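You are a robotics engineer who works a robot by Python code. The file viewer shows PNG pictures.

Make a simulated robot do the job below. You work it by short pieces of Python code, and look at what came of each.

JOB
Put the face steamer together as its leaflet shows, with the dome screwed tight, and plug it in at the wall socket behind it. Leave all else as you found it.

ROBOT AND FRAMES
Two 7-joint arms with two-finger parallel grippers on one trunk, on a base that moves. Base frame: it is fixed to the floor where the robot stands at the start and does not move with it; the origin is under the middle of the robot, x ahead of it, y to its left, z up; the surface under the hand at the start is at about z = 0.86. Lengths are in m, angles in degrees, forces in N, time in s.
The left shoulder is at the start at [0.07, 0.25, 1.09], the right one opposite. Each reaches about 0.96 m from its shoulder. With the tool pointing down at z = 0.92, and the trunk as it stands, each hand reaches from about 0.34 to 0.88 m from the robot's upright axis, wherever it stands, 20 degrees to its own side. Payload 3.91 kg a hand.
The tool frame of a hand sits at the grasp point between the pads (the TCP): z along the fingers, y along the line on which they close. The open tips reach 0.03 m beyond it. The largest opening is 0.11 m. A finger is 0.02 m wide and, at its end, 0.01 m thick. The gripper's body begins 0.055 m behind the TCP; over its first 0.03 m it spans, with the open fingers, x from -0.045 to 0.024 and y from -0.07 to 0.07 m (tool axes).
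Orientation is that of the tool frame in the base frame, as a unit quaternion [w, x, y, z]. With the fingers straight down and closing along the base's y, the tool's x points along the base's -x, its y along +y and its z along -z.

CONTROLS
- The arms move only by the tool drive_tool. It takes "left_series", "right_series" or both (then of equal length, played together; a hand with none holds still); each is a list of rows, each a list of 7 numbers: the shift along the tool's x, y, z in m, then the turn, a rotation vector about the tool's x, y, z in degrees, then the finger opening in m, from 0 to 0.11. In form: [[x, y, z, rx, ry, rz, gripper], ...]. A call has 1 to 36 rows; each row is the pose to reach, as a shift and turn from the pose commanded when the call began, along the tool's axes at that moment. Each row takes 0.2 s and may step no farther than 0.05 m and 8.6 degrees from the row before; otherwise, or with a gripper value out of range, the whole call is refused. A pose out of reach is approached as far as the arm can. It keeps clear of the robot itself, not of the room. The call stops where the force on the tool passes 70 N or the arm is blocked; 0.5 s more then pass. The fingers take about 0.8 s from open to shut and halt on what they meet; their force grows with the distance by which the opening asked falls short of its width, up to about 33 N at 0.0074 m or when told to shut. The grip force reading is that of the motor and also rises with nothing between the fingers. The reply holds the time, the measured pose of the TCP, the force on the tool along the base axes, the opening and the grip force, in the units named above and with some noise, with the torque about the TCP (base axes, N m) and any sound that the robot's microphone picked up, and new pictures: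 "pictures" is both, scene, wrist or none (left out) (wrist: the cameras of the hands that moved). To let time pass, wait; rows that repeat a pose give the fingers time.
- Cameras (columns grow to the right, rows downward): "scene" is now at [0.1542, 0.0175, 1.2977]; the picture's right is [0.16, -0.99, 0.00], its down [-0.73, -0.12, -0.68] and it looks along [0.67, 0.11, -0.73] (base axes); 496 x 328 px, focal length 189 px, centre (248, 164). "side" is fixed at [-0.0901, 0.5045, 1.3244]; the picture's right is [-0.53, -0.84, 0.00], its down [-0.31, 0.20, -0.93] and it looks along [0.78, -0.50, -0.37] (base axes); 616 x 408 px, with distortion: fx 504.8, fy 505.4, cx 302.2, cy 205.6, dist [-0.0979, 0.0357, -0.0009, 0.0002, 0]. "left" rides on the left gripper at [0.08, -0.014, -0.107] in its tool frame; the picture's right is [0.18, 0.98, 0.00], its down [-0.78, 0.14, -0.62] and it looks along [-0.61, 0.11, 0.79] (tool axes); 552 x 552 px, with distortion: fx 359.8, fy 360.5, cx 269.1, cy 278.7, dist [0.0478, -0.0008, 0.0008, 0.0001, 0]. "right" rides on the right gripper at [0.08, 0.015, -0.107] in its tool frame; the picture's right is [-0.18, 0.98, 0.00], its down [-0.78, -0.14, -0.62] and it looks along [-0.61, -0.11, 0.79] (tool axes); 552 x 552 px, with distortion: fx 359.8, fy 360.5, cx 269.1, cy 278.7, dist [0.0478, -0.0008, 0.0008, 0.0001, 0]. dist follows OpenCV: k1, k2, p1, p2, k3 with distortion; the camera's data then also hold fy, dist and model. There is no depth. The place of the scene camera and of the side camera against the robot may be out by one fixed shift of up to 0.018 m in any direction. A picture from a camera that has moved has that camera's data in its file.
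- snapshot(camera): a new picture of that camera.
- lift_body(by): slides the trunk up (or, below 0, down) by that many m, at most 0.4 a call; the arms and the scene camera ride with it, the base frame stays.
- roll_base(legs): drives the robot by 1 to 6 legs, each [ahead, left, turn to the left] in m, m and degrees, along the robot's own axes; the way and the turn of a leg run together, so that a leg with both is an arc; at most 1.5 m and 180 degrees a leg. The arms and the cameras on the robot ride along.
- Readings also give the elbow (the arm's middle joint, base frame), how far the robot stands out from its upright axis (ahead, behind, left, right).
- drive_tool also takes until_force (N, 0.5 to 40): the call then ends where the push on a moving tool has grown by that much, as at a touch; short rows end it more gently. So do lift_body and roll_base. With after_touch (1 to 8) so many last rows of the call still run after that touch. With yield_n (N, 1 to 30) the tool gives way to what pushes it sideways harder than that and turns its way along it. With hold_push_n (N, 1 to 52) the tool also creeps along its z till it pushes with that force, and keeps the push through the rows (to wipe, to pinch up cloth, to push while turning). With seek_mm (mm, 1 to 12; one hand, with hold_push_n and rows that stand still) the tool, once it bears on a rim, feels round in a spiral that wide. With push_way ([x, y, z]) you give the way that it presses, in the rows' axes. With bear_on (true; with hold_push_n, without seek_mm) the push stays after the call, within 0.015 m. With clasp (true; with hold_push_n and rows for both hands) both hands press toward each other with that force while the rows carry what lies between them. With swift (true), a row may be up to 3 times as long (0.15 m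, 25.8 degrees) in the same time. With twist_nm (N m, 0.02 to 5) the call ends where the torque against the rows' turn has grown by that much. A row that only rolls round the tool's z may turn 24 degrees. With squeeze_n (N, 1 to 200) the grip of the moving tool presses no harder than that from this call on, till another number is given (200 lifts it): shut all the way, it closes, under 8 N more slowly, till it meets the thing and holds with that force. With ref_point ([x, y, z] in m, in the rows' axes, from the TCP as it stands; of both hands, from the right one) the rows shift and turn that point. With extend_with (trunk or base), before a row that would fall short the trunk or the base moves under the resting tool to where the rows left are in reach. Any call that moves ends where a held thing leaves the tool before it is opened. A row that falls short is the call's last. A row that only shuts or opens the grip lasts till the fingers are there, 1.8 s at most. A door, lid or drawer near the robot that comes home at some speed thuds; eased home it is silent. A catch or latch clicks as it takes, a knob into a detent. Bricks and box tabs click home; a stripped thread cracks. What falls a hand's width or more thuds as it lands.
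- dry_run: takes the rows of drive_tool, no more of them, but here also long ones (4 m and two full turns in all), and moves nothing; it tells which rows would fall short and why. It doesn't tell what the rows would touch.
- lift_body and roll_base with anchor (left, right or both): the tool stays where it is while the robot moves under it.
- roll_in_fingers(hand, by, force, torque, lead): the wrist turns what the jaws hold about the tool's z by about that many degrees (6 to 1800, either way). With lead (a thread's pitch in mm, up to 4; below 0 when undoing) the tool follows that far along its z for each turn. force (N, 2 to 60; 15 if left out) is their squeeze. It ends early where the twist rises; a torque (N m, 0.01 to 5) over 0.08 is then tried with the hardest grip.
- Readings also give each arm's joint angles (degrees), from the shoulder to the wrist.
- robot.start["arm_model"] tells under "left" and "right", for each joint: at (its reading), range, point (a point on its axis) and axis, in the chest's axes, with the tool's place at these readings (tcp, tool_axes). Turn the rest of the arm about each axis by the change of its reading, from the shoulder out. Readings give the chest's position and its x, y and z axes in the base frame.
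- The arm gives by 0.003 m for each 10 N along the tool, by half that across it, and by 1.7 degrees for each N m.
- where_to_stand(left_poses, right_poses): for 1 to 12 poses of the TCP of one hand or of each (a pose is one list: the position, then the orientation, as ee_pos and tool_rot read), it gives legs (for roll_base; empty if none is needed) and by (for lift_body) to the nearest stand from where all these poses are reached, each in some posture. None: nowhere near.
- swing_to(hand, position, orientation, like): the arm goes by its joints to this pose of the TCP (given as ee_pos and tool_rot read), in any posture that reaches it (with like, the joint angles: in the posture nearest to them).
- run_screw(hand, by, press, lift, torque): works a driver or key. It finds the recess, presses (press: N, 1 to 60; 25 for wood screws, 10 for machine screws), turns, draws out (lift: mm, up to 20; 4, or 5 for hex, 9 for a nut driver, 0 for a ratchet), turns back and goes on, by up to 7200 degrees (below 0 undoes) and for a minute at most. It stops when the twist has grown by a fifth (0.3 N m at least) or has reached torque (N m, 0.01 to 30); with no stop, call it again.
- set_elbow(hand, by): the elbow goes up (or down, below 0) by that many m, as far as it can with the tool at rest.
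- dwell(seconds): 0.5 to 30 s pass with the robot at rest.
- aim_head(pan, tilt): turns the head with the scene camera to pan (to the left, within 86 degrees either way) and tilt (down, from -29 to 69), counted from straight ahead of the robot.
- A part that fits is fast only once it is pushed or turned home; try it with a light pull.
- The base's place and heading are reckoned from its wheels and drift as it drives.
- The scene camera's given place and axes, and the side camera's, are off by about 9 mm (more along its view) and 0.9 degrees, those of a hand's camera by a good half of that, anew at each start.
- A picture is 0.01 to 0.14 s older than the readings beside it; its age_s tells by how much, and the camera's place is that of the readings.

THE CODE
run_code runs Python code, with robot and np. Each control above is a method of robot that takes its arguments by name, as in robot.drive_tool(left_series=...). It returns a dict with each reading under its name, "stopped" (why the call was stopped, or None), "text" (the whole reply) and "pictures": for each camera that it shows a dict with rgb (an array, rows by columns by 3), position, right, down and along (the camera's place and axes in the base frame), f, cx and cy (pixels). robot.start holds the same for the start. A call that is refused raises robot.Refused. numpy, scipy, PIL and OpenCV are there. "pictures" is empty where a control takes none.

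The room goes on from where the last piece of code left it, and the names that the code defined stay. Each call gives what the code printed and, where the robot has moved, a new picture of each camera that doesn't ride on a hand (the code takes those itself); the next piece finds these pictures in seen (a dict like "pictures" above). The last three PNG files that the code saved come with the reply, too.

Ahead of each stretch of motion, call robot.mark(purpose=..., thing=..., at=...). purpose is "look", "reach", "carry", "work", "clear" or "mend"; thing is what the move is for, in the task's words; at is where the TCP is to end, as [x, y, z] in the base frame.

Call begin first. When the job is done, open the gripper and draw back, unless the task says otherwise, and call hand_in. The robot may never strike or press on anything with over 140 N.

Request:
begin()

```text
The code runs in /workdir/runs/start0.
t: 0.0
left_ee_pos: [0.4162, 0.3591, 1.0874]
left_tool_rot: [-0.001, 0.001, 1.0, 0.0]
left_ft_force: [0.3, -0.4, 0.5]
left_moment: [0.04, 0.02, -0.02]
left_width: 0.11
left_gripper_force: 0.1
left_joint angles: [96.1, 71.4, -63.8, 122.7, 110.2, -115.2, 56.3]
left_elbow: [0.2143, 0.6222, 1.1144]
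right_ee_pos: [0.6523, -0.1045, 1.0206]
right_tool_rot: [-0.001, 0.0, 1.0, -0.001]
right_ft_force: [-0.5, 0.1, -0.4]
right_moment: [0.0, -0.01, 0.05]
right_width: 0.1096
right_gripper_force: 0.0
right_joint angles: [91.6, 23.9, -74.1, 81.5, -91.1, 106.5, -122.3]
right_elbow: [0.4428, -0.3987, 1.1056]
trunk travel left (down, up): [-0.525, 0.415]
robot x, y, heading: [-0.0045, -0.0006, -0.0]
stands out: [0.708, 0.29, 0.704, 0.475]
chest position: [0.0038, 0.0013, 1.0882]
chest axes: [[1.0, 0.0, -0.0038], [0.0, 1.0, -0.0011], [0.0038, 0.0011, 1.0]]
head pan, tilt: [9.2, 47.1]
at 0 s; pictures: scene, side
```

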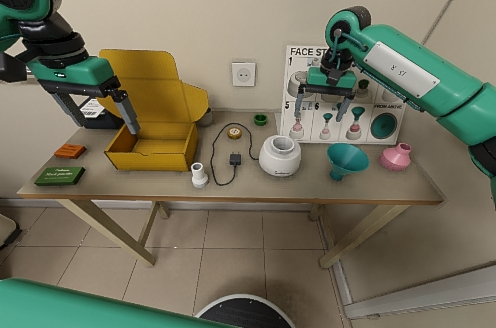

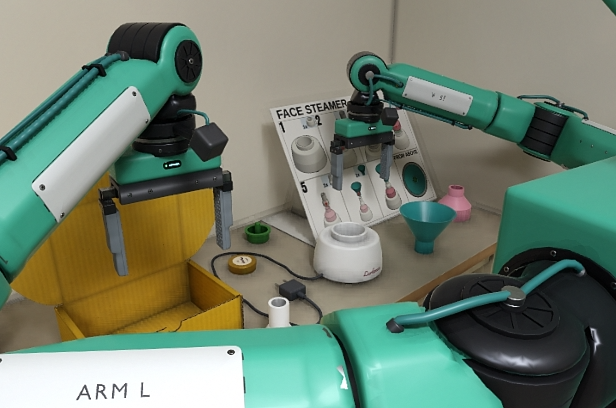

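```python
from PIL import Image
import cv2, json
print(robot.start.keys())
P={}
for c in ['scene','side','left','right']:
    r=robot.snapshot(camera=c)
    p=r['pictures'][c]
    P[c]=p
    print(c,{k:v for k,v in p.items() if k!='rgb'})
def save(p,name,scale=2,box=None):
    a=p['rgb'] if isinstance(p,dict) else p
    im=Image.fromarray(np.asarray(a).astype(np.uint8))
    if box: im=im.crop(box)
    im=im.resize((int(im.width*scale),int(im.height*scale)),Image.LANCZOS)
    im.save(name)
save(P['scene'],'scene.png',3)
save(P['right'],'right.png',2)
save(P['left'],'left.png',2)
print(robot.start['arm_model'])
```

```text
dict_keys(['stopped', 'text', 't', 'left_ee_pos', 'left_tool_rot', 'left_ft_force', 'left_moment', 'left_width', 'left_gripper_force', 'left_joint angles', 'left_elbow', 'right_ee_pos', 'right_tool_rot', 'right_ft_force', 'right_moment', 'right_width', 'right_gripper_force', 'right_joint angles', 'right_elbow', 'trunk travel left (down, up)', 'robot x, y, heading', 'stands out', 'chest position', 'chest axes', 'head pan, tilt', 'pictures', 'arm_model'])
scene {'position': array([0.1542, 0.0175, 1.2977]), 'right': array([ 1.600e-01, -9.871e-01,  4.000e-04]), 'down': array([-0.7251, -0.1179, -0.6785]), 'along': array([ 0.6698,  0.1083, -0.7346]), 'f': 188.7, 'cx': 248.0, 'cy': 164.0, 'age_s': 0.033}
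side {'position': array([-0.0901,  0.5045,  1.3244]), 'right': array([-0.5348, -0.845 ,  0.    ]), 'down': array([-0.3136,  0.1985, -0.9286]), 'along': array([ 0.7847, -0.4966, -0.3711]), 'f': 504.8, 'cx': 302.2, 'cy': 205.6, 'fy': 505.4, 'dist': array([-0.0979,  0.0357, -0.0009,  0.0002,  0.    ]), 'model': 'radial', 'age_s': 0.09}
left {'position': array([0.337 , 0.3439, 1.1933]), 'right': array([-0.1769,  0.9843, -0.0019]), 'down': array([0.7754, 0.1406, 0.6156]), 'along': array([ 0.6061,  0.1075, -0.7881]), 'f': 359.8, 'cx': 269.1, 'cy': 278.7, 'fy': 360.5, 'dist': array([ 0.0478, -0.0008,  0.0008,  0.0001,  0.    ]), 'model': 'radial', 'age_s': 0.041}
right {'position': array([ 0.5734, -0.0896,  1.1251]), 'right': array([ 0.179 ,  0.9839, -0.0014]), 'down': array([ 0.7769, -0.1405,  0.6137]), 'along': array([ 0.6036, -0.111 , -0.7895]), 'f': 359.8, 'cx': 269.1, 'cy': 278.7, 'fy': 360.5, 'dist': array([ 0.0478, -0.0008,  0.0008,  0.0001,  0.    ]), 'model': 'radial', 'age_s': 0.045}
{'left': {'at': [96.12, 71.42, -63.84, 122.67, 110.18, -115.2, 56.27], 'range': [[-66.0, 170.0], [-23.0, 147.0], [-147.0, 147.0], [2.0, 144.0], [-164.0, 164.0], [-115.0, 115.0], [-172.0, 172.0]], 'point': [[0.0659, 0.1732, 0.0008], [0.0659, 0.2488, 0.0008], [0.1039, 0.3626, 0.0052], [0.2085, 0.6222, 0.026], [0.2816, 0.5459, 0.083], [0.4074, 0.3565, 0.1907], [0.4077, 0.3566, 0.1357]], 'axis': [[0.0, -1.0, -0.0011], [-0.1104, -0.0011, 0.9939], [-0.3167, -0.9478, -0.0362], [0.5144, -0.1396, -0.8461], [-0.4998, 0.7529, -0.4281], [-0.8315, -0.5555, -0.0062], [-0.0065, -0.0013, 1.0]], 'slides': [False, False, False, False, False, False, False], 'tcp': [0.4086, 0.3568, 0.0007], 'tool_axes': [[-1.0, -0.0002, -0.0065], [-0.0002, 1.0, 0.0013], [0.0065, 0.0013, -1.0]]}, 'right': {'at': [91.65, 23.91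, -74.08, 81.54, -91.09, 106.54, -122.34], 'range': [[-66.0, 170.0], [-23.0, 147.0], [-147.0, 147.0], [2.0, 144.0], [-164.0, 164.0], [-115.0, 115.0], [-172.0, 172.0]], 'point': [[0.0659, -0.1756, 0.0004], [0.0659, -0.2512, 0.0003], [0.1755, -0.2998, 0.0038], [0.439, -0.3957, 0.0178], [0.5164, -0.3105, 0.0517], [0.645, -0.1068, 0.1244], [0.6453, -0.1067, 0.0694]], 'axis': [[0.0, -1.0, -0.0011], [0.0325, 0.0011, -0.9995], [0.9137, -0.4053, 0.0293], [-0.1423, -0.2517, 0.9573], [0.5109, 0.8096, 0.2889], [-0.8449, 0.5349, -0.0049], [0.0065, 0.0011, -1.0]], 'slides': [False, False, False, False, False, False, False], 'tcp': [0.6462, -0.1066, -0.0656], 'tool_axes': [[-1.0, 0.0, -0.0065], [0.0, 1.0, 0.0011], [0.0065, 0.0011, -1.0]]}}
at 0 s; pictures: scene.png, right.png, left.png
```

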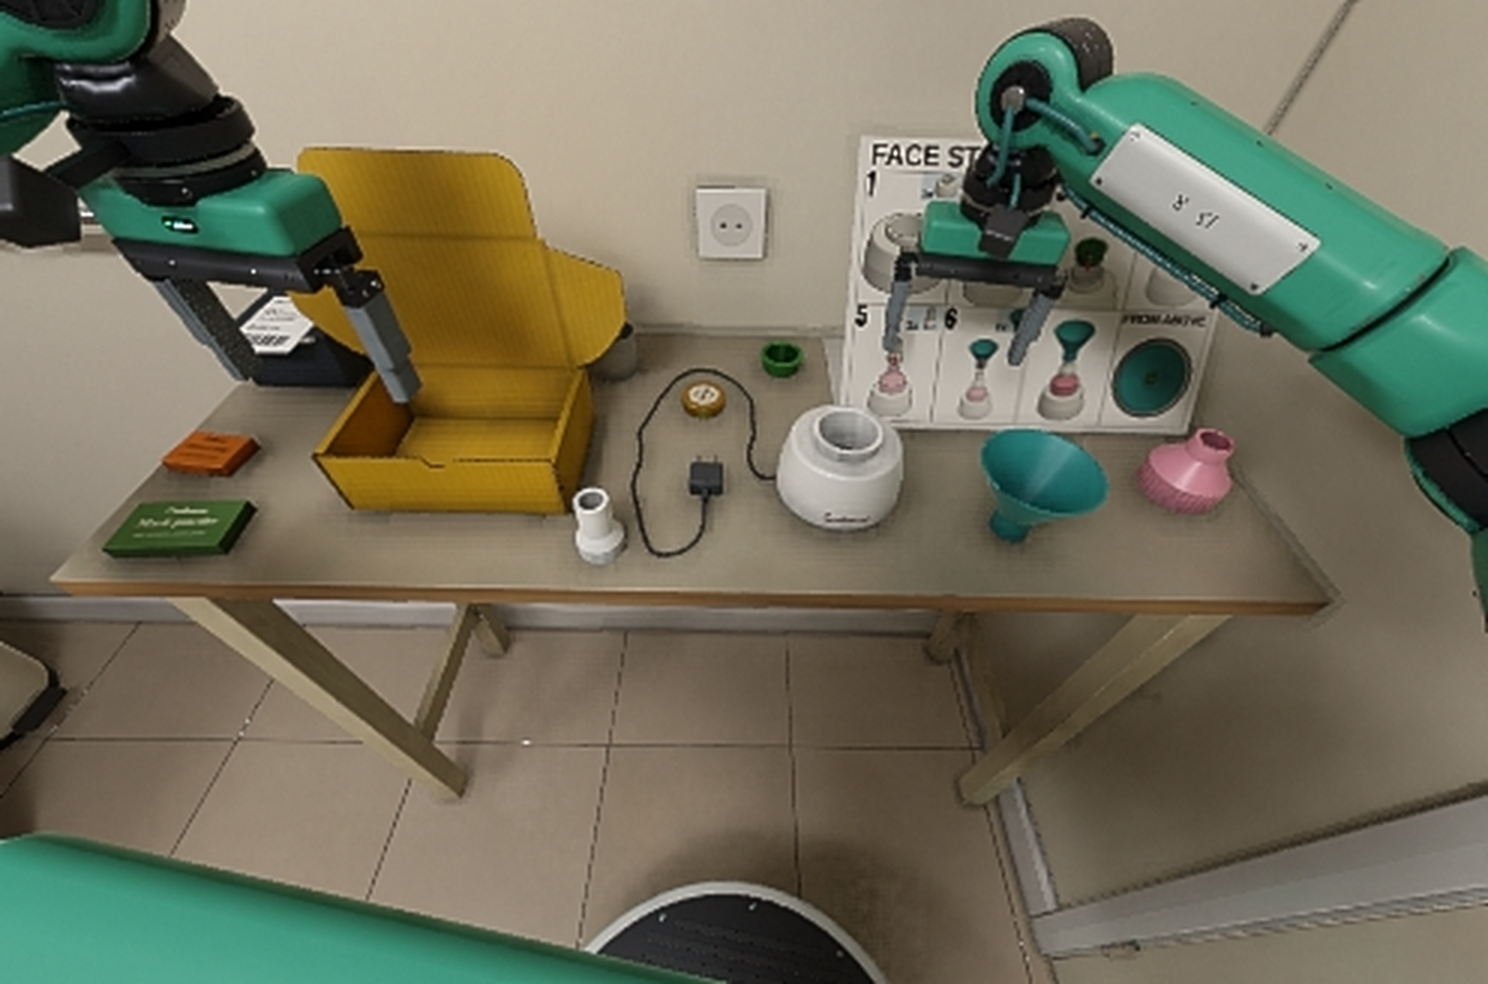

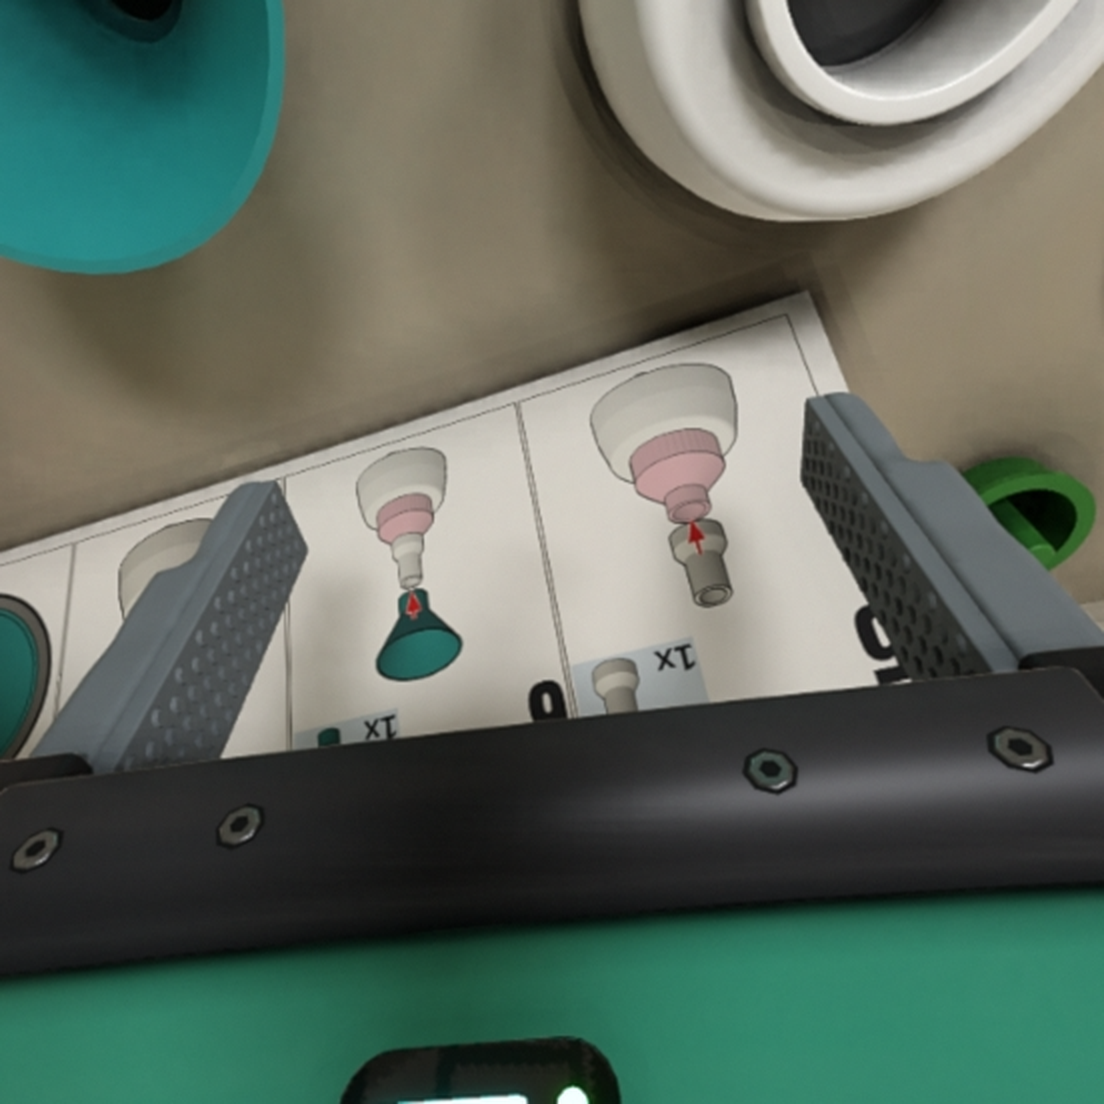

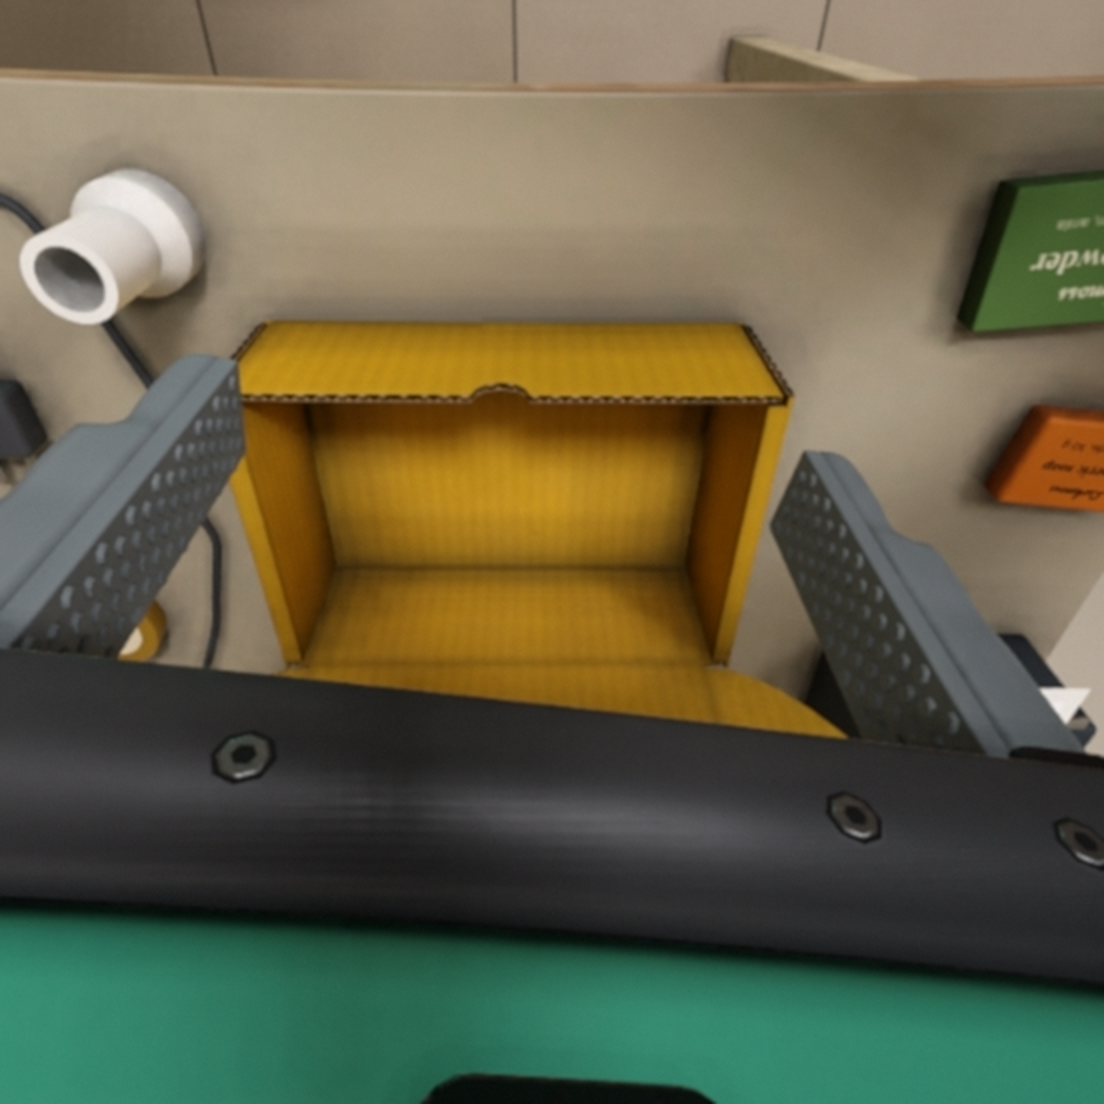

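```python
def stack(cam,n=8):
    acc=[]
    for i in range(n):
        p=robot.snapshot(camera=cam)['pictures'][cam]
        acc.append(p['rgb'].astype(float))
    p=dict(p); p['rgb']=np.clip(np.mean(acc,0),0,255).astype(np.uint8)
    return p
S=stack('side'); C=stack('scene')
save(S,'side_leaf.png',6,(260,85,480,290))
save(C,'scene_leaf.png',8,(270,35,420,190))
save(S,'side.png',2.4)
```

```text
at 0 s; pictures: side_leaf.png, scene_leaf.png, side.png
```

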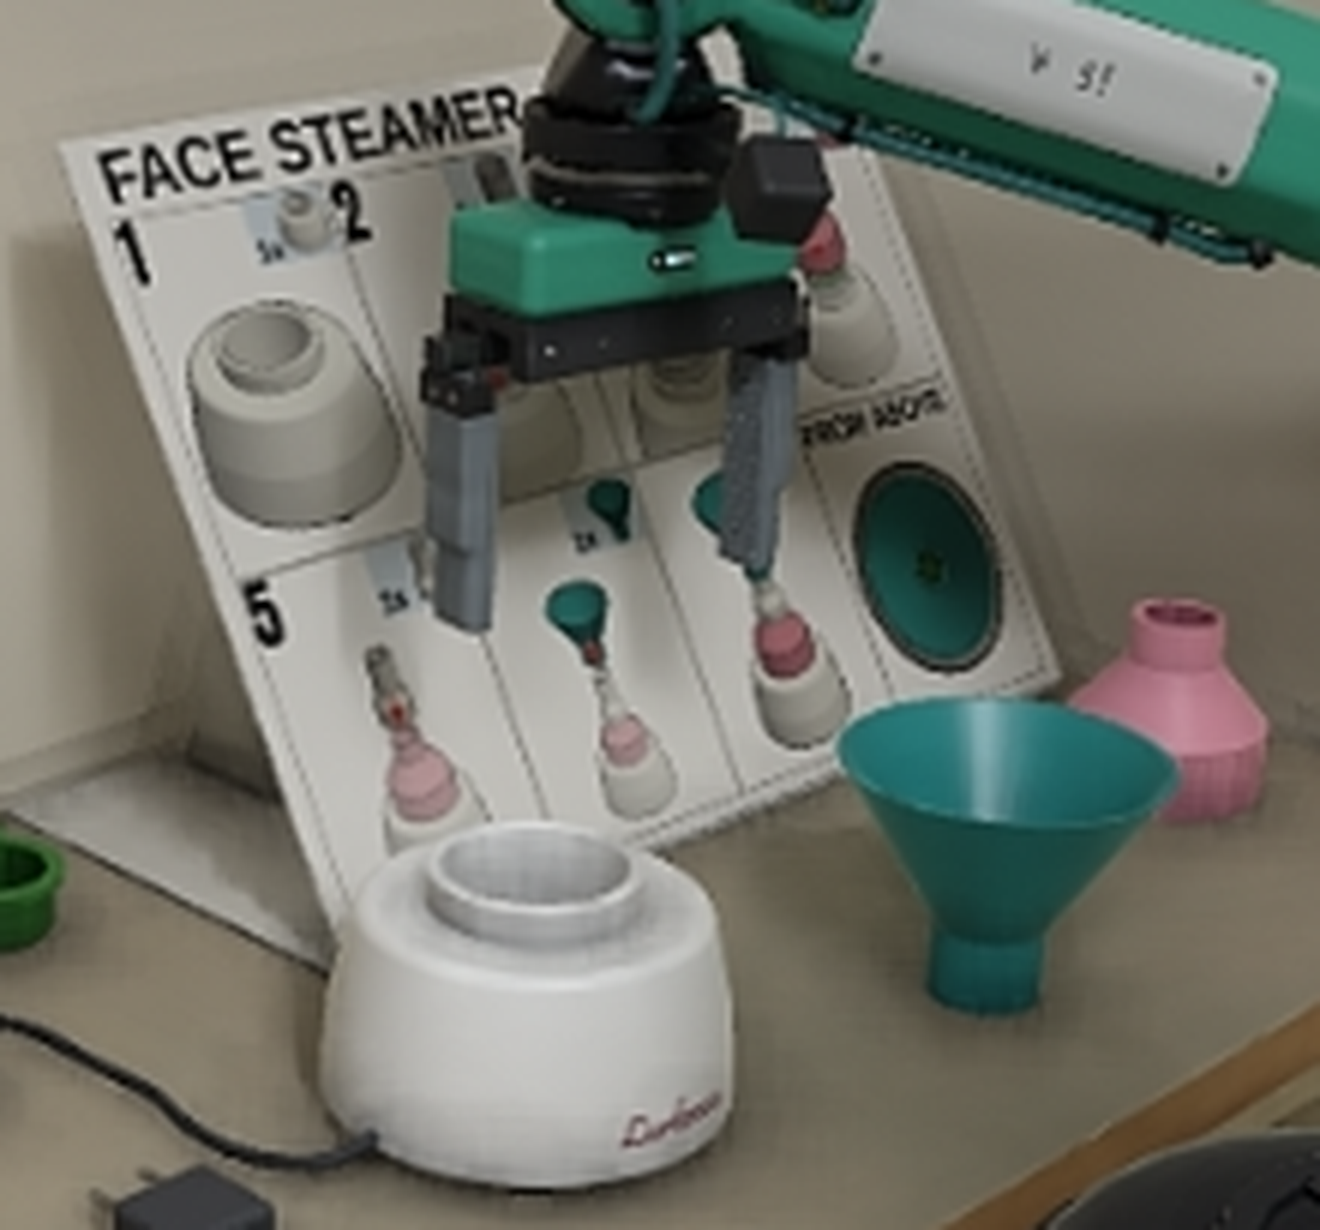

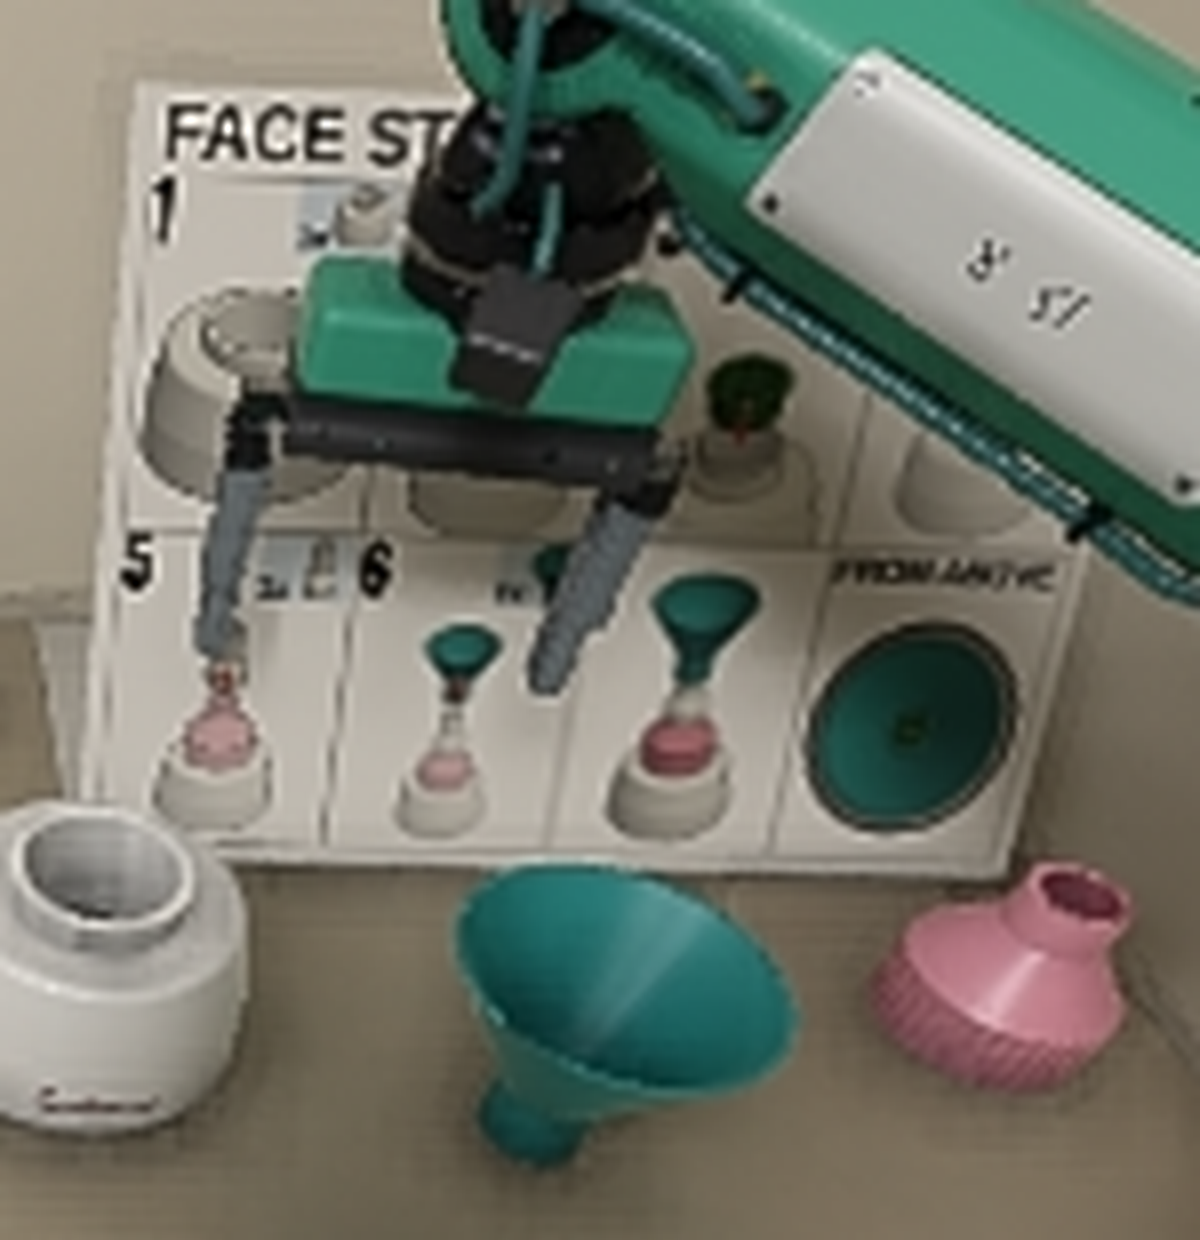

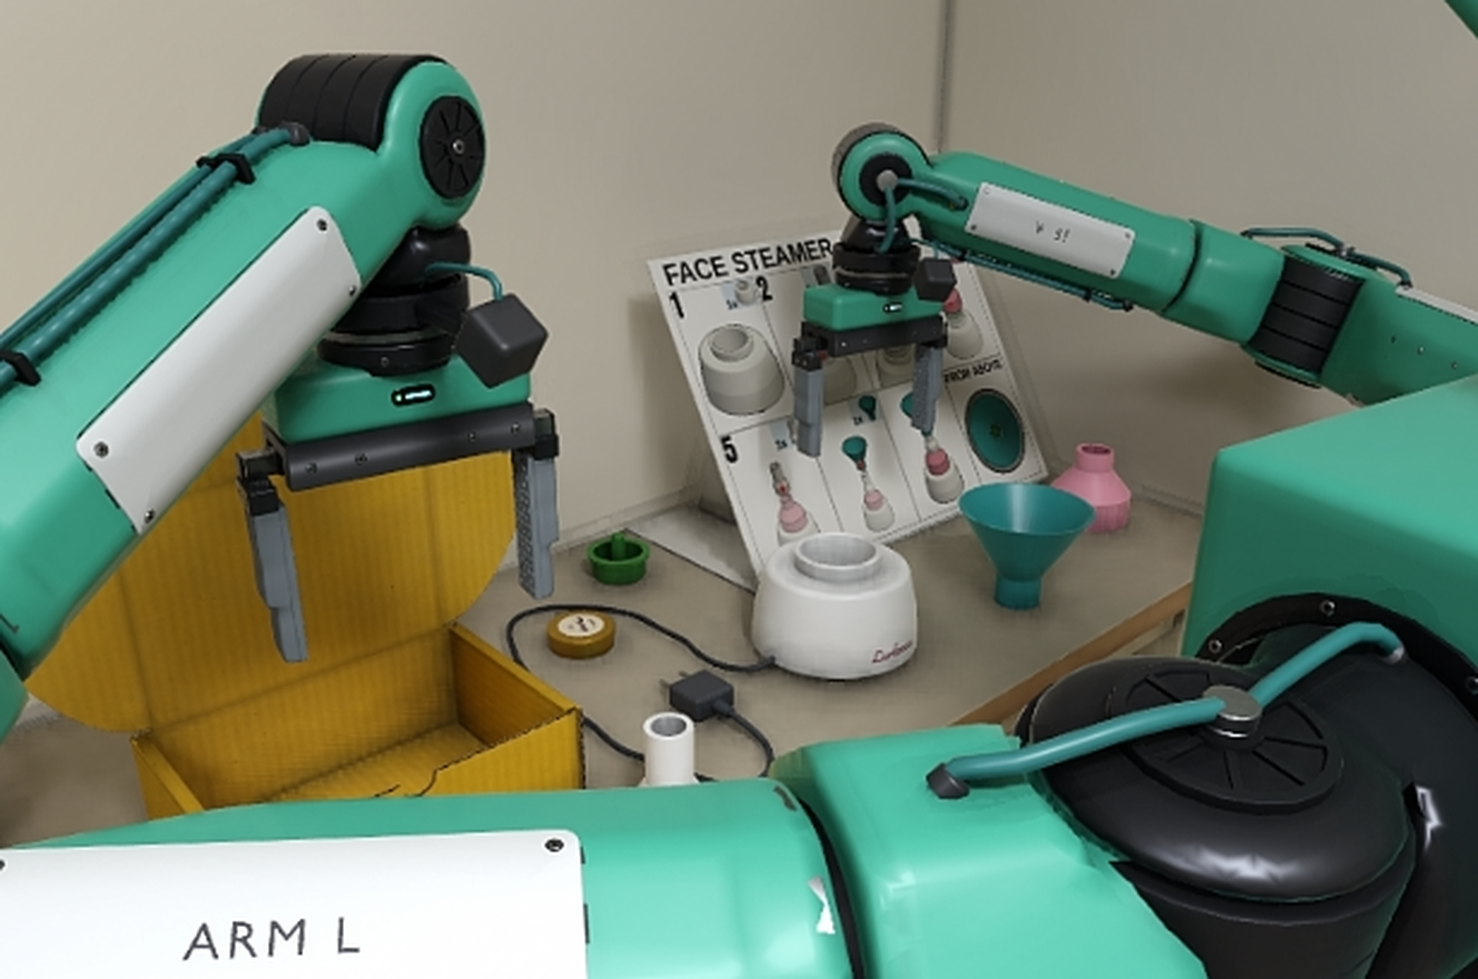

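```python
from scipy.spatial.transform import Rotation as Rot
np.set_printoptions(precision=4,suppress=True)
def Kd(p):
    K=np.array([[p['f'],0,p['cx']],[0,p.get('fy',p['f']),p['cy']],[0,0,1.]])
    return K,np.array(p.get('dist',np.zeros(5)),float)
def Rc(p):
    M=np.array([p['right'],p['down'],p['along']],float).T
    U,_,V=np.linalg.svd(M); return U@V
def ray(p,u,v):
    K,d=Kd(p)
    x=cv2.undistortPoints(np.array([[[u,v]]],float),K,d)[0,0]
    r=Rc(p)@np.array([x[0],x[1],1]); return np.array(p['position'],float),r/np.linalg.norm(r)
def onz(p,u,v,z):
    o,r=ray(p,u,v); return o+r*(z-o[2])/r[2]
def proj(p,X):
    K,d=Kd(p); X=np.atleast_2d(X).astype(float)
    Xc=(X-p['position'])@Rc(p)
    uv,_=cv2.projectPoints(Xc,np.zeros(3),np.zeros(3),K,d); return uv[:,0,:]
def tri(*obs):
    A=np.zeros((3,3));b=np.zeros(3);R=[]
    for p,u,v in obs:
        o,r=ray(p,u,v); M=np.eye(3)-np.outer(r,r);A+=M;b+=M@o;R.append((o,M))
    X=np.linalg.solve(A,b); return X,[round(float(np.linalg.norm(M@(X-o))),4) for o,M in R]
print('base top',tri((C,847/3,432/3),(S,836/2.4,552/2.4)))
print('funnel top',tri((C,1045/3,474/3),(S,1026/2.4,507/2.4)))
print('funnel foot',tri((C,1010/3,528/3),(S,1018/2.4,600/2.4)))
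print('dome top',tri((C,1214/3,440/3),(S,1094/2.4,448/2.4)))
print('neck top',tri((C,591/3,499/3),(S,668/2.4,724/2.4),(P['left'],69/2,278/2)))
print('basket',tri((C,782/3,351/3),(S,618/2.4,549/2.4)))
print('tin',tri((C,704/3,394/3),(S,581/2.4,626/2.4)))
print('plug',tri((C,706/3,473/3),(S,700/2.4,687/2.4)))
for n,(u,v) in dict(grey=(615,370),sockbelow=(735,335),tabFL=(55,578),tabFR=(1332,600),tabBR=(830,337),leafBL=(838,428),leafBR=(1192,432),boxFL=(352,508),boxFR=(570,512),boxBR=(592,420)).items():
    print(n,onz(C,u/3,v/3,0.86))
save(C,'a.png',10,(170,70,290,150))
save(C,'b.png',10,(180,130,310,200))
```

```text
base top (array([ 0.5715, -0.014 ,  0.9419]), [0.0005, 0.0005])
funnel top (array([ 0.5378, -0.1834,  0.9508]), [0.0036, 0.0036])
funnel foot (array([ 0.539 , -0.1824,  0.8695]), [0.0, 0.0])
dome top (array([ 0.6128, -0.3486,  0.9473]), [0.0036, 0.0036])
neck top (array([0.45  , 0.2001, 0.9328]), [0.0058, 0.0044, 0.0049])
basket (array([0.7749, 0.0687, 0.8883]), [0.0014, 0.0014])
tin (array([0.6824, 0.151 , 0.8786]), [0.0026, 0.0026])
plug (array([0.5521, 0.1211, 0.8798]), [0.0025, 0.0025])
grey [0.7415 0.2842 0.86  ]
sockbelow [0.8497 0.143  0.86  ]
tabFL [0.3447 0.6921 0.86  ]
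tabFR [ 0.5078 -0.4587  0.86  ]
tabBR [0.8662 0.01   0.86  ]
leafBL [ 0.6721 -0.0106  0.86  ]
leafBR [ 0.7313 -0.4189  0.86  ]
boxFL [0.4668 0.4752 0.86  ]
boxFR [0.4975 0.2526 0.86  ]
boxBR [0.6396 0.2796 0.86  ]
at 0 s; pictures: a.png, b.png
```

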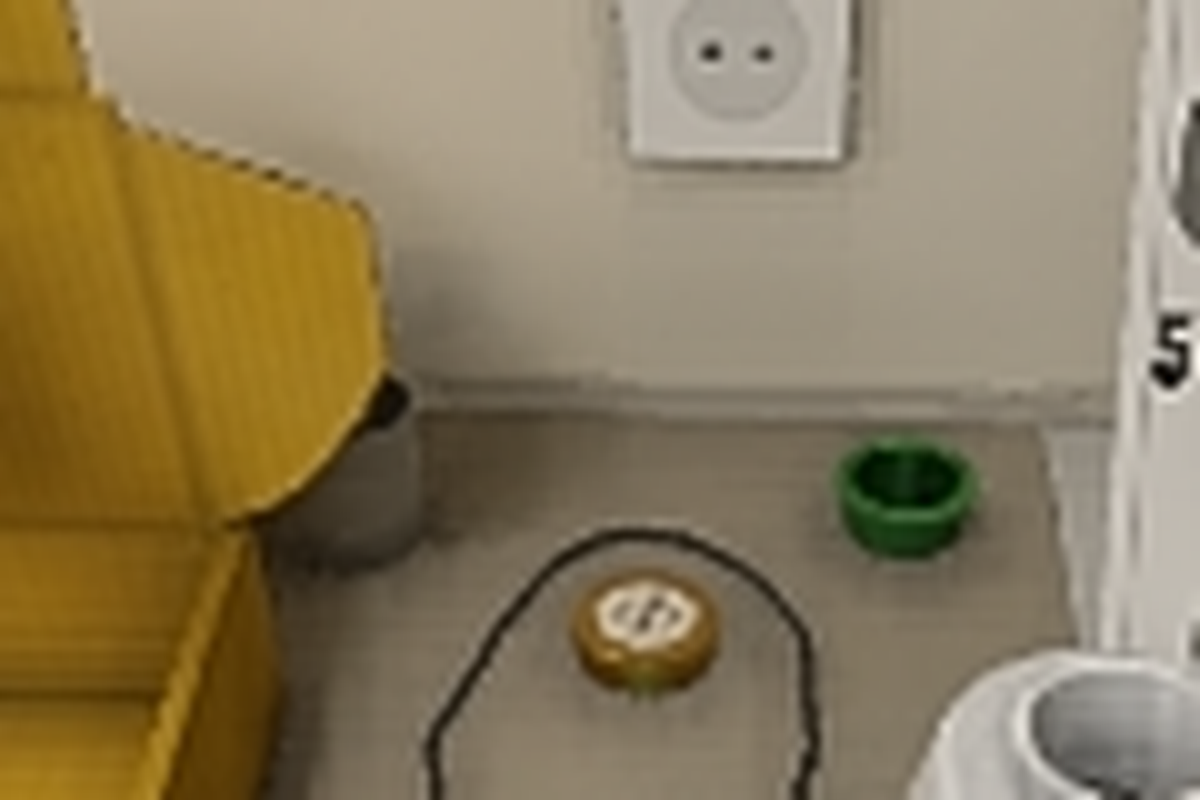

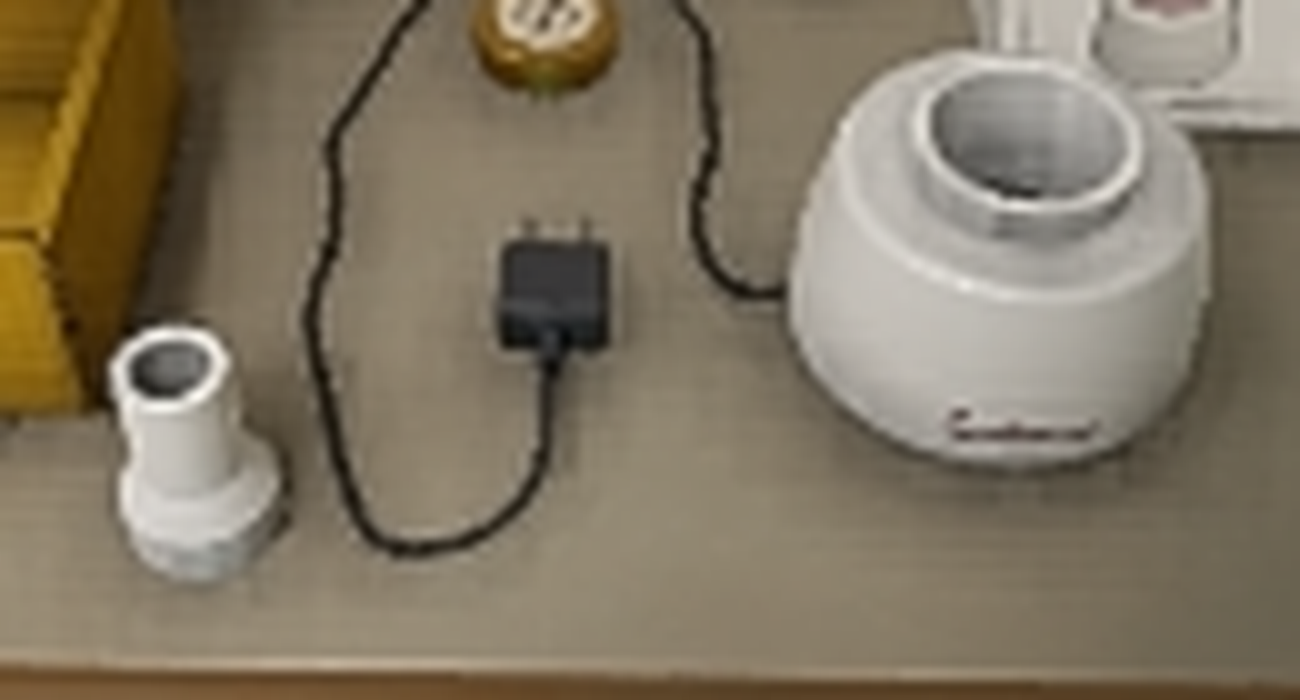

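```python
L=stack('left',4); Rr=stack('right',4)
print('box back right top',tri((C,586/3,368/3),(S,455/2.4,622/2.4),(L,297/2,664/2)))
print('box front right top',tri((C,555/3,461/3),(S,581/2.4,710/2.4)))
print('box back left top',tri((S,135/2.4,735/2.4),(L,724/2,664/2)))
print('box front left top',tri((C,316/3,457/3),(L,790/2,398/2)))
save(C,'a.png',8,(80,35,230,185))
save(S,'b.png',5,(0,130,280,345))
```

```text
box back right top (array([0.6307, 0.2685, 0.9359]), [0.0045, 0.0005, 0.0041])
box front right top (array([0.488 , 0.2442, 0.937 ]), [0.0042, 0.0042])
box back left top (array([0.5801, 0.4815, 0.9428]), [0.0009, 0.0009])
box front left top (array([0.4419, 0.4494, 0.9526]), [0.0081, 0.0081])
at 0 s; pictures: a.png, b.png
```

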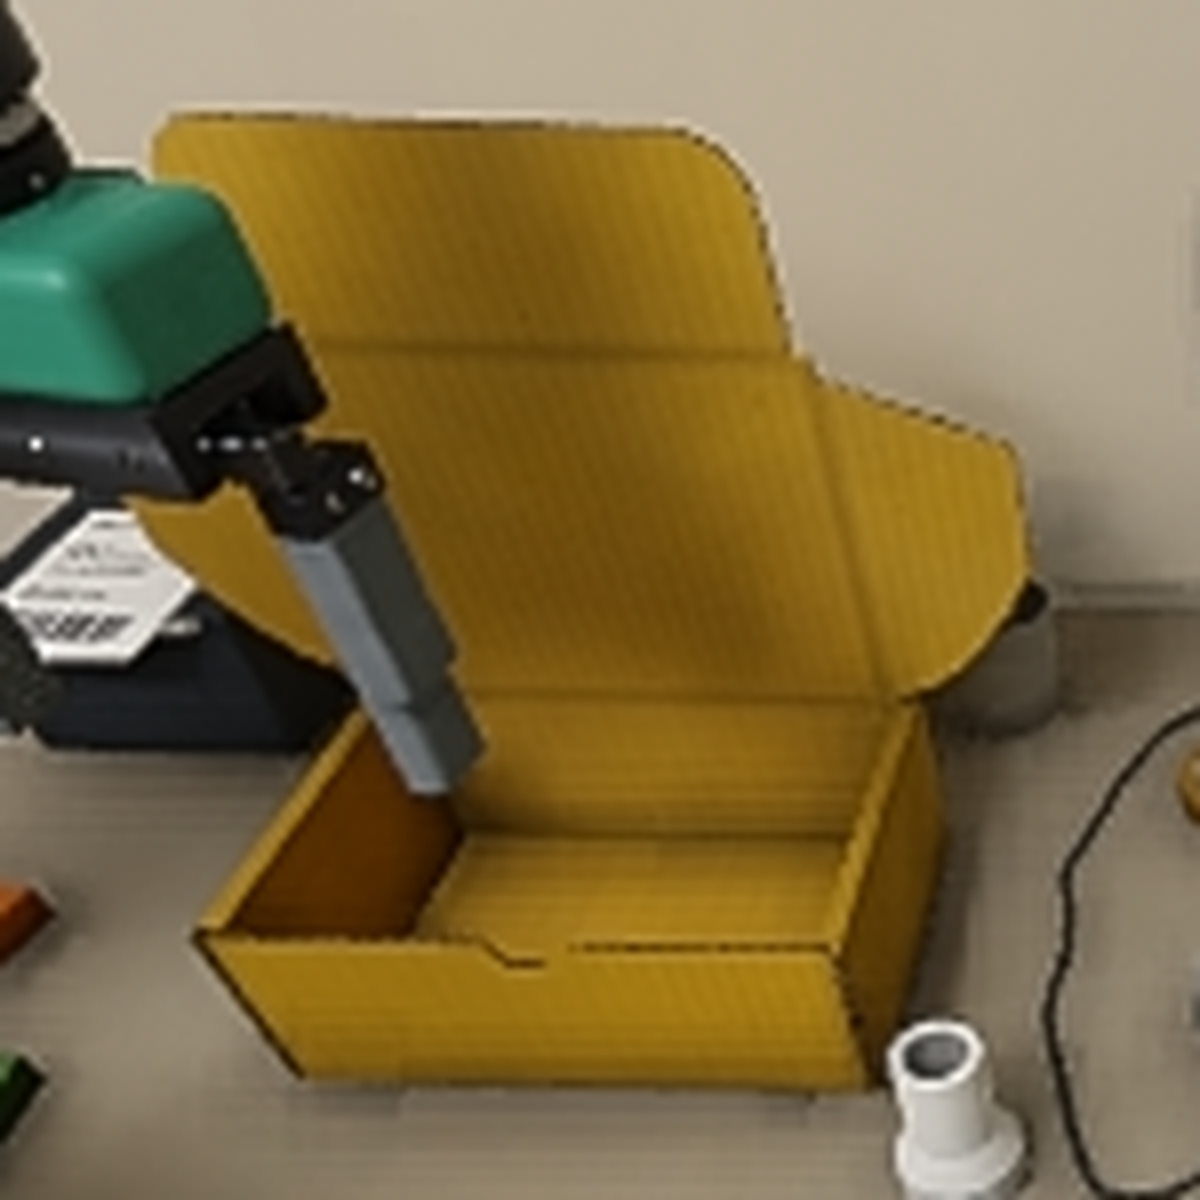

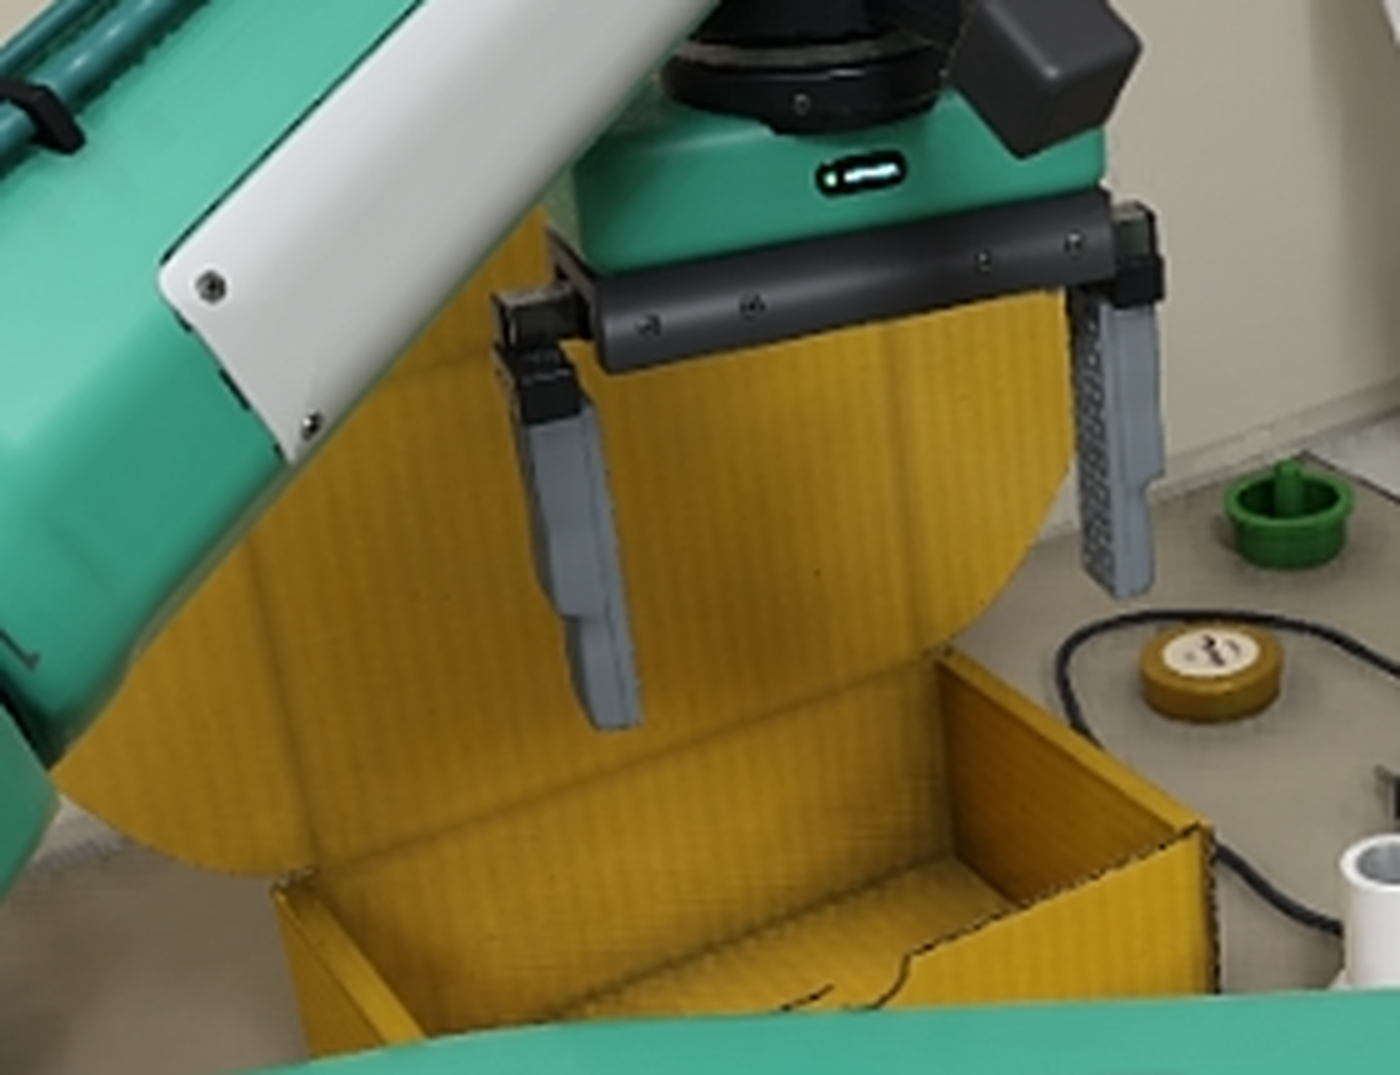

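```python
H=np.array([0.636,0.275,0.932]); hd=np.array([-np.sin(np.radians(9.5)),np.cos(np.radians(9.5)),0]); nd=np.array([hd[1],-hd[0],0])
def c8(x,y): return 80+x/8,35+y/8
for ang in [0,5,10,15,20,25]:
    up=np.cos(np.radians(ang))*np.array([0,0,1])+np.sin(np.radians(ang))*nd
    n=np.cross(hd,up)
    out=[]
    for pt in [(885,697),(805,360),(1012,445),(1028,570),(690,130)]:
        o,r=ray(C,*c8(*pt)); X=o+r*((H-o)@n)/(r@n); out.append((X, round(float((X-H)@up),3), round(float((X-H)@hd),3)))
    print(ang); [print('   ',o) for o in out]
# cup
for pt in [(1005,735),(1058,700),(1045,600),(1035,580)]:
    print(pt,onz(C,*c8(*pt),0.86),onz(C,*c8(*pt),0.92))
```

```text
0
    (array([0.6344, 0.2844, 0.939 ]), 0.007, 0.009)
    (array([0.635 , 0.2813, 1.0753]), 0.143, 0.006)
    (array([0.6458, 0.2166, 1.0452]), 0.113, -0.059)
    (array([0.6455, 0.2184, 0.996 ]), 0.064, -0.057)
    (array([0.6322, 0.2979, 1.1454]), 0.213, 0.023)
5
    (array([0.635 , 0.2847, 0.9386]), 0.007, 0.01)
    (array([0.6462, 0.2874, 1.0701]), 0.139, 0.011)
    (array([0.6548, 0.2202, 1.0405]), 0.109, -0.057)
    (array([0.6505, 0.2205, 0.9929]), 0.061, -0.056)
    (array([0.649 , 0.3077, 1.14  ]), 0.209, 0.03)
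10
    (array([0.6355, 0.2849, 0.9382]), 0.006, 0.01)
    (array([0.6568, 0.2932, 1.0652]), 0.135, 0.015)
    (array([0.6632, 0.2237, 1.0362]), 0.106, -0.055)
    (array([0.6552, 0.2224, 0.99  ]), 0.059, -0.055)
    (array([0.6652, 0.3172, 1.1349]), 0.206, 0.037)
15
    (array([0.6359, 0.2852, 0.9379]), 0.006, 0.01)
    (array([0.6669, 0.2988, 1.0605]), 0.133, 0.018)
    (array([0.6712, 0.2269, 1.0321]), 0.104, -0.053)
    (array([0.6595, 0.2242, 0.9874]), 0.057, -0.054)
    (array([0.6811, 0.3266, 1.1298]), 0.205, 0.043)
20
    (array([0.6363, 0.2854, 0.9376]), 0.006, 0.01)
    (array([0.6768, 0.3042, 1.0559]), 0.132, 0.022)
    (array([0.679 , 0.23  , 1.0281]), 0.102, -0.051)
    (array([0.6637, 0.2259, 0.9848]), 0.056, -0.053)
    (array([0.6969, 0.3359, 1.1248]), 0.205, 0.05)
25
    (array([0.6367, 0.2856, 0.9373]), 0.006, 0.01)
    (array([0.6867, 0.3096, 1.0514]), 0.132, 0.026)
    (array([0.6866, 0.2331, 1.0242]), 0.102, -0.05)
    (array([0.6677, 0.2275, 0.9823]), 0.056, -0.052)
    (array([0.713 , 0.3453, 1.1197]), 0.207, 0.057)
(1005, 735) [0.7195 0.2746 0.86  ] [0.642  0.2394 0.92  ]
(1058, 700) [0.7515 0.2576 0.86  ] [0.6696 0.2247 0.92  ]
(1045, 600) [0.8389 0.2908 0.86  ] [0.7451 0.2533 0.92  ]
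(1035, 580) [0.8576 0.3021 0.86  ] [0.7611 0.2631 0.92  ]
at 0 s; pictures: none, as the robot has not moved
```

```python
from scipy.optimize import least_squares
AM=robot.start['arm_model']
last=robot.start
def q2R(q): return Rot.from_quat([q[1],q[2],q[3],q[0]]).as_matrix()
def R2q(R):
    x,y,z,w=Rot.from_matrix(R).as_quat(); return [float(w),float(x),float(y),float(z)]
def fk(hand,q,chest=None):
    m=AM[hand]; R=np.eye(3); t=np.zeros(3); pts=[]
    for i in range(7):
        a=np.array(m['axis'][i]); a=a/np.linalg.norm(a); p=np.array(m['point'][i])
        pts.append(R@p+t)
        Ri=Rot.from_rotvec(a*np.radians(q[i]-m['at'][i])).as_matrix()
        t=R@(p-Ri@p)+t; R=R@Ri
    tcp=R@np.array(m['tcp'])+t; Rt=R@np.array(m['tool_axes']).T
    if chest is None: chest=(np.array(last['chest position']),np.array(last['chest axes']).T)
    cp,cR=chest
    return cR@tcp+cp,cR@Rt,[cR@p+cp for p in pts]
for h in ['left','right']:
    p,R,pts=fk(h,last[h+'_joint angles']); print(p,last[h+'_ee_pos'],R2q(R)); print(np.array(pts))
def ik(hand,pos,R,q0,chest=None,w=0.002):
    rng=np.array(AM[hand]['range']); q0=np.clip(np.array(q0,float),rng[:,0]+0.5,rng[:,1]-0.5)
    def f(q):
        p,Rt,_=fk(hand,q,chest)
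        return np.r_[(p-pos)*100,Rot.from_matrix(Rt@R.T).as_rotvec()*20,(q-q0)*w]
    s=least_squares(f,q0,bounds=(rng[:,0],rng[:,1]))
    e=f(s.x); return s.x,np.linalg.norm(e[:3])/100,np.degrees(np.linalg.norm(e[3:6])/20)
def toolR(az,tilt,cam='back'):
    # tool points down, leaning by tilt toward azimuth az; cam 'back': camera on the side away from az ; 'front': camera toward az
    a=np.radians(az);t=np.radians(tilt); d=np.array([np.cos(a),np.sin(a),0])
    z=d*np.sin(t)+np.array([0,0,-1])*np.cos(t)
    x=d*np.cos(t)+np.array([0,0,1])*np.sin(t)
    if cam=='back': x=-x
    return np.array([x,np.cross(z,x),z]).T
def chest_at(x,y,h,dz=0):
    Rz=Rot.from_euler('z',h,degrees=True).as_matrix()
    return (np.array([x,y,1.0882+dz])+Rz@np.array([0.008,0.002,0]),Rz)
cup=np.array([0.745,0.28,0.925])
for st in [(0,0,0),(0.06,0.05,8),(0.08,0.1,8)]:
  for tilt in [20,35,50]:
    for cam in ['back','front']:
        q,e,ea=ik('right',cup,toolR(90,tilt,cam),last['right_joint angles'] if cam=='back' else [91,24,-74,60,-91,80,60],chest_at(*st))
        print(st,tilt,cam,q.round(0),round(e,4),round(ea,1),fk('right',q,chest_at(*st))[2][3])
```

```text
[0.4123 0.3579 1.087 ] [0.4162, 0.3591, 1.0874] [0.0014117489632445419, 0.0001194627382813061, 0.9999989949159921, 5.348387225965382e-05]
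[[0.0697 0.1745 1.0886]
 [0.0697 0.2501 1.0885]
 [0.1078 0.3639 1.0926]
 [0.2125 0.6235 1.1127]
 [0.2858 0.5472 1.1695]
 [0.4118 0.3578 1.277 ]
 [0.4119 0.3578 1.222 ]]
[ 0.6499 -0.1053  1.0196] [0.6523, -0.1045, 1.0206] [0.001012889986656849, 0.0006245295947911514, 0.9999992827052981, 0.00013640216089424138]
[[ 0.0697 -0.1743  1.0885]
 [ 0.0697 -0.2499  1.0885]
 [ 0.1793 -0.2985  1.0916]
 [ 0.4429 -0.3943  1.1044]
 [ 0.5205 -0.3091  1.1378]
 [ 0.6496 -0.1054  1.2096]
 [ 0.6496 -0.1053  1.1546]]
(0, 0, 0) 20 back [ 100.  -14. -111.   57.  -90.   45. -172.] 0.0514 31.1 [ 0.453  -0.1352  1.1492]
(0, 0, 0) 20 front [ 90. -23. -90.  23. -76.  69. -45.] 0.0301 7.7 [ 0.4342 -0.0744  1.0926]
(0, 0, 0) 35 back [  99.  -10. -112.   61.  -90.   30. -172.] 0.0433 28.1 [ 0.4605 -0.1603  1.1435]
(0, 0, 0) 35 front [ 89. -23. -90.  19. -64.  63. -54.] 0.0146 3.6 [ 0.4342 -0.0744  1.0817]
(0, 0, 0) 50 back [  98.   -7. -114.   63.  -90.   14. -172.] 0.0377 25.6 [ 0.4657 -0.1798  1.1337]
(0, 0, 0) 50 front [ 86. -23. -86.  14. -52.  60. -66.] 0.003 0.7 [ 0.4334 -0.0745  1.0637]
(0.06, 0.05, 8) 20 back [ 100.    4. -106.   76.  -90.   54. -172.] 0.0302 20.8 [ 0.56   -0.1428  1.1569]
(0.06, 0.05, 8) 20 front [ 86.  -1. -79.  54. -91.  79. -28.] 0.0 0.0 [ 0.5587 -0.1027  1.0637]
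(0.06, 0.05, 8) 35 back [ 101.    9. -110.   81.  -90.   36. -172.] 0.0249 18.6 [ 0.5617 -0.1734  1.1602]
(0.06, 0.05, 8) 35 front [ 80.   5. -74.  63. -90.  68. -29.] 0.0 0.0 [ 0.5616 -0.1464  1.0275]
(0.06, 0.05, 8) 50 back [ 102.   11. -116.   84.  -90.   16. -172.] 0.0212 16.6 [ 0.5615 -0.1934  1.1617]
(0.06, 0.05, 8) 50 front [ 73.   9. -67.  68. -88.  58. -34.] 0.0 0.0 [ 0.5536 -0.1759  0.9815]
(0.08, 0.1, 8) 20 back [ 101.   11. -106.   85.  -90.   55. -172.] 0.0262 18.7 [ 0.5813 -0.1392  1.1634]
(0.08, 0.1, 8) 20 front [ 85.   8. -79.  69. -91.  79. -23.] 0.0 0.0 [ 0.5867 -0.1167  1.0577]
(0.08, 0.1, 8) 35 back [ 103.   15. -112.   89.  -90.   35. -172.] 0.0221 16.9 [ 0.5779 -0.1693  1.1732]
(0.08, 0.1, 8) 35 front [ 79.  13. -74.  75. -90.  68. -25.] 0.0 0.0 [ 0.582  -0.1561  1.0202]
(0.08, 0.1, 8) 50 back [ 105.   17. -119.   92.  -90.   13. -172.] 0.019 15.2 [ 0.5742 -0.1856  1.1819]
(0.08, 0.1, 8) 50 front [ 71.  17. -67.  79. -88.  58. -30.] 0.0 0.0 [ 0.5686 -0.1828  0.9731]
at 0 s; pictures: none, as the robot has not moved
```

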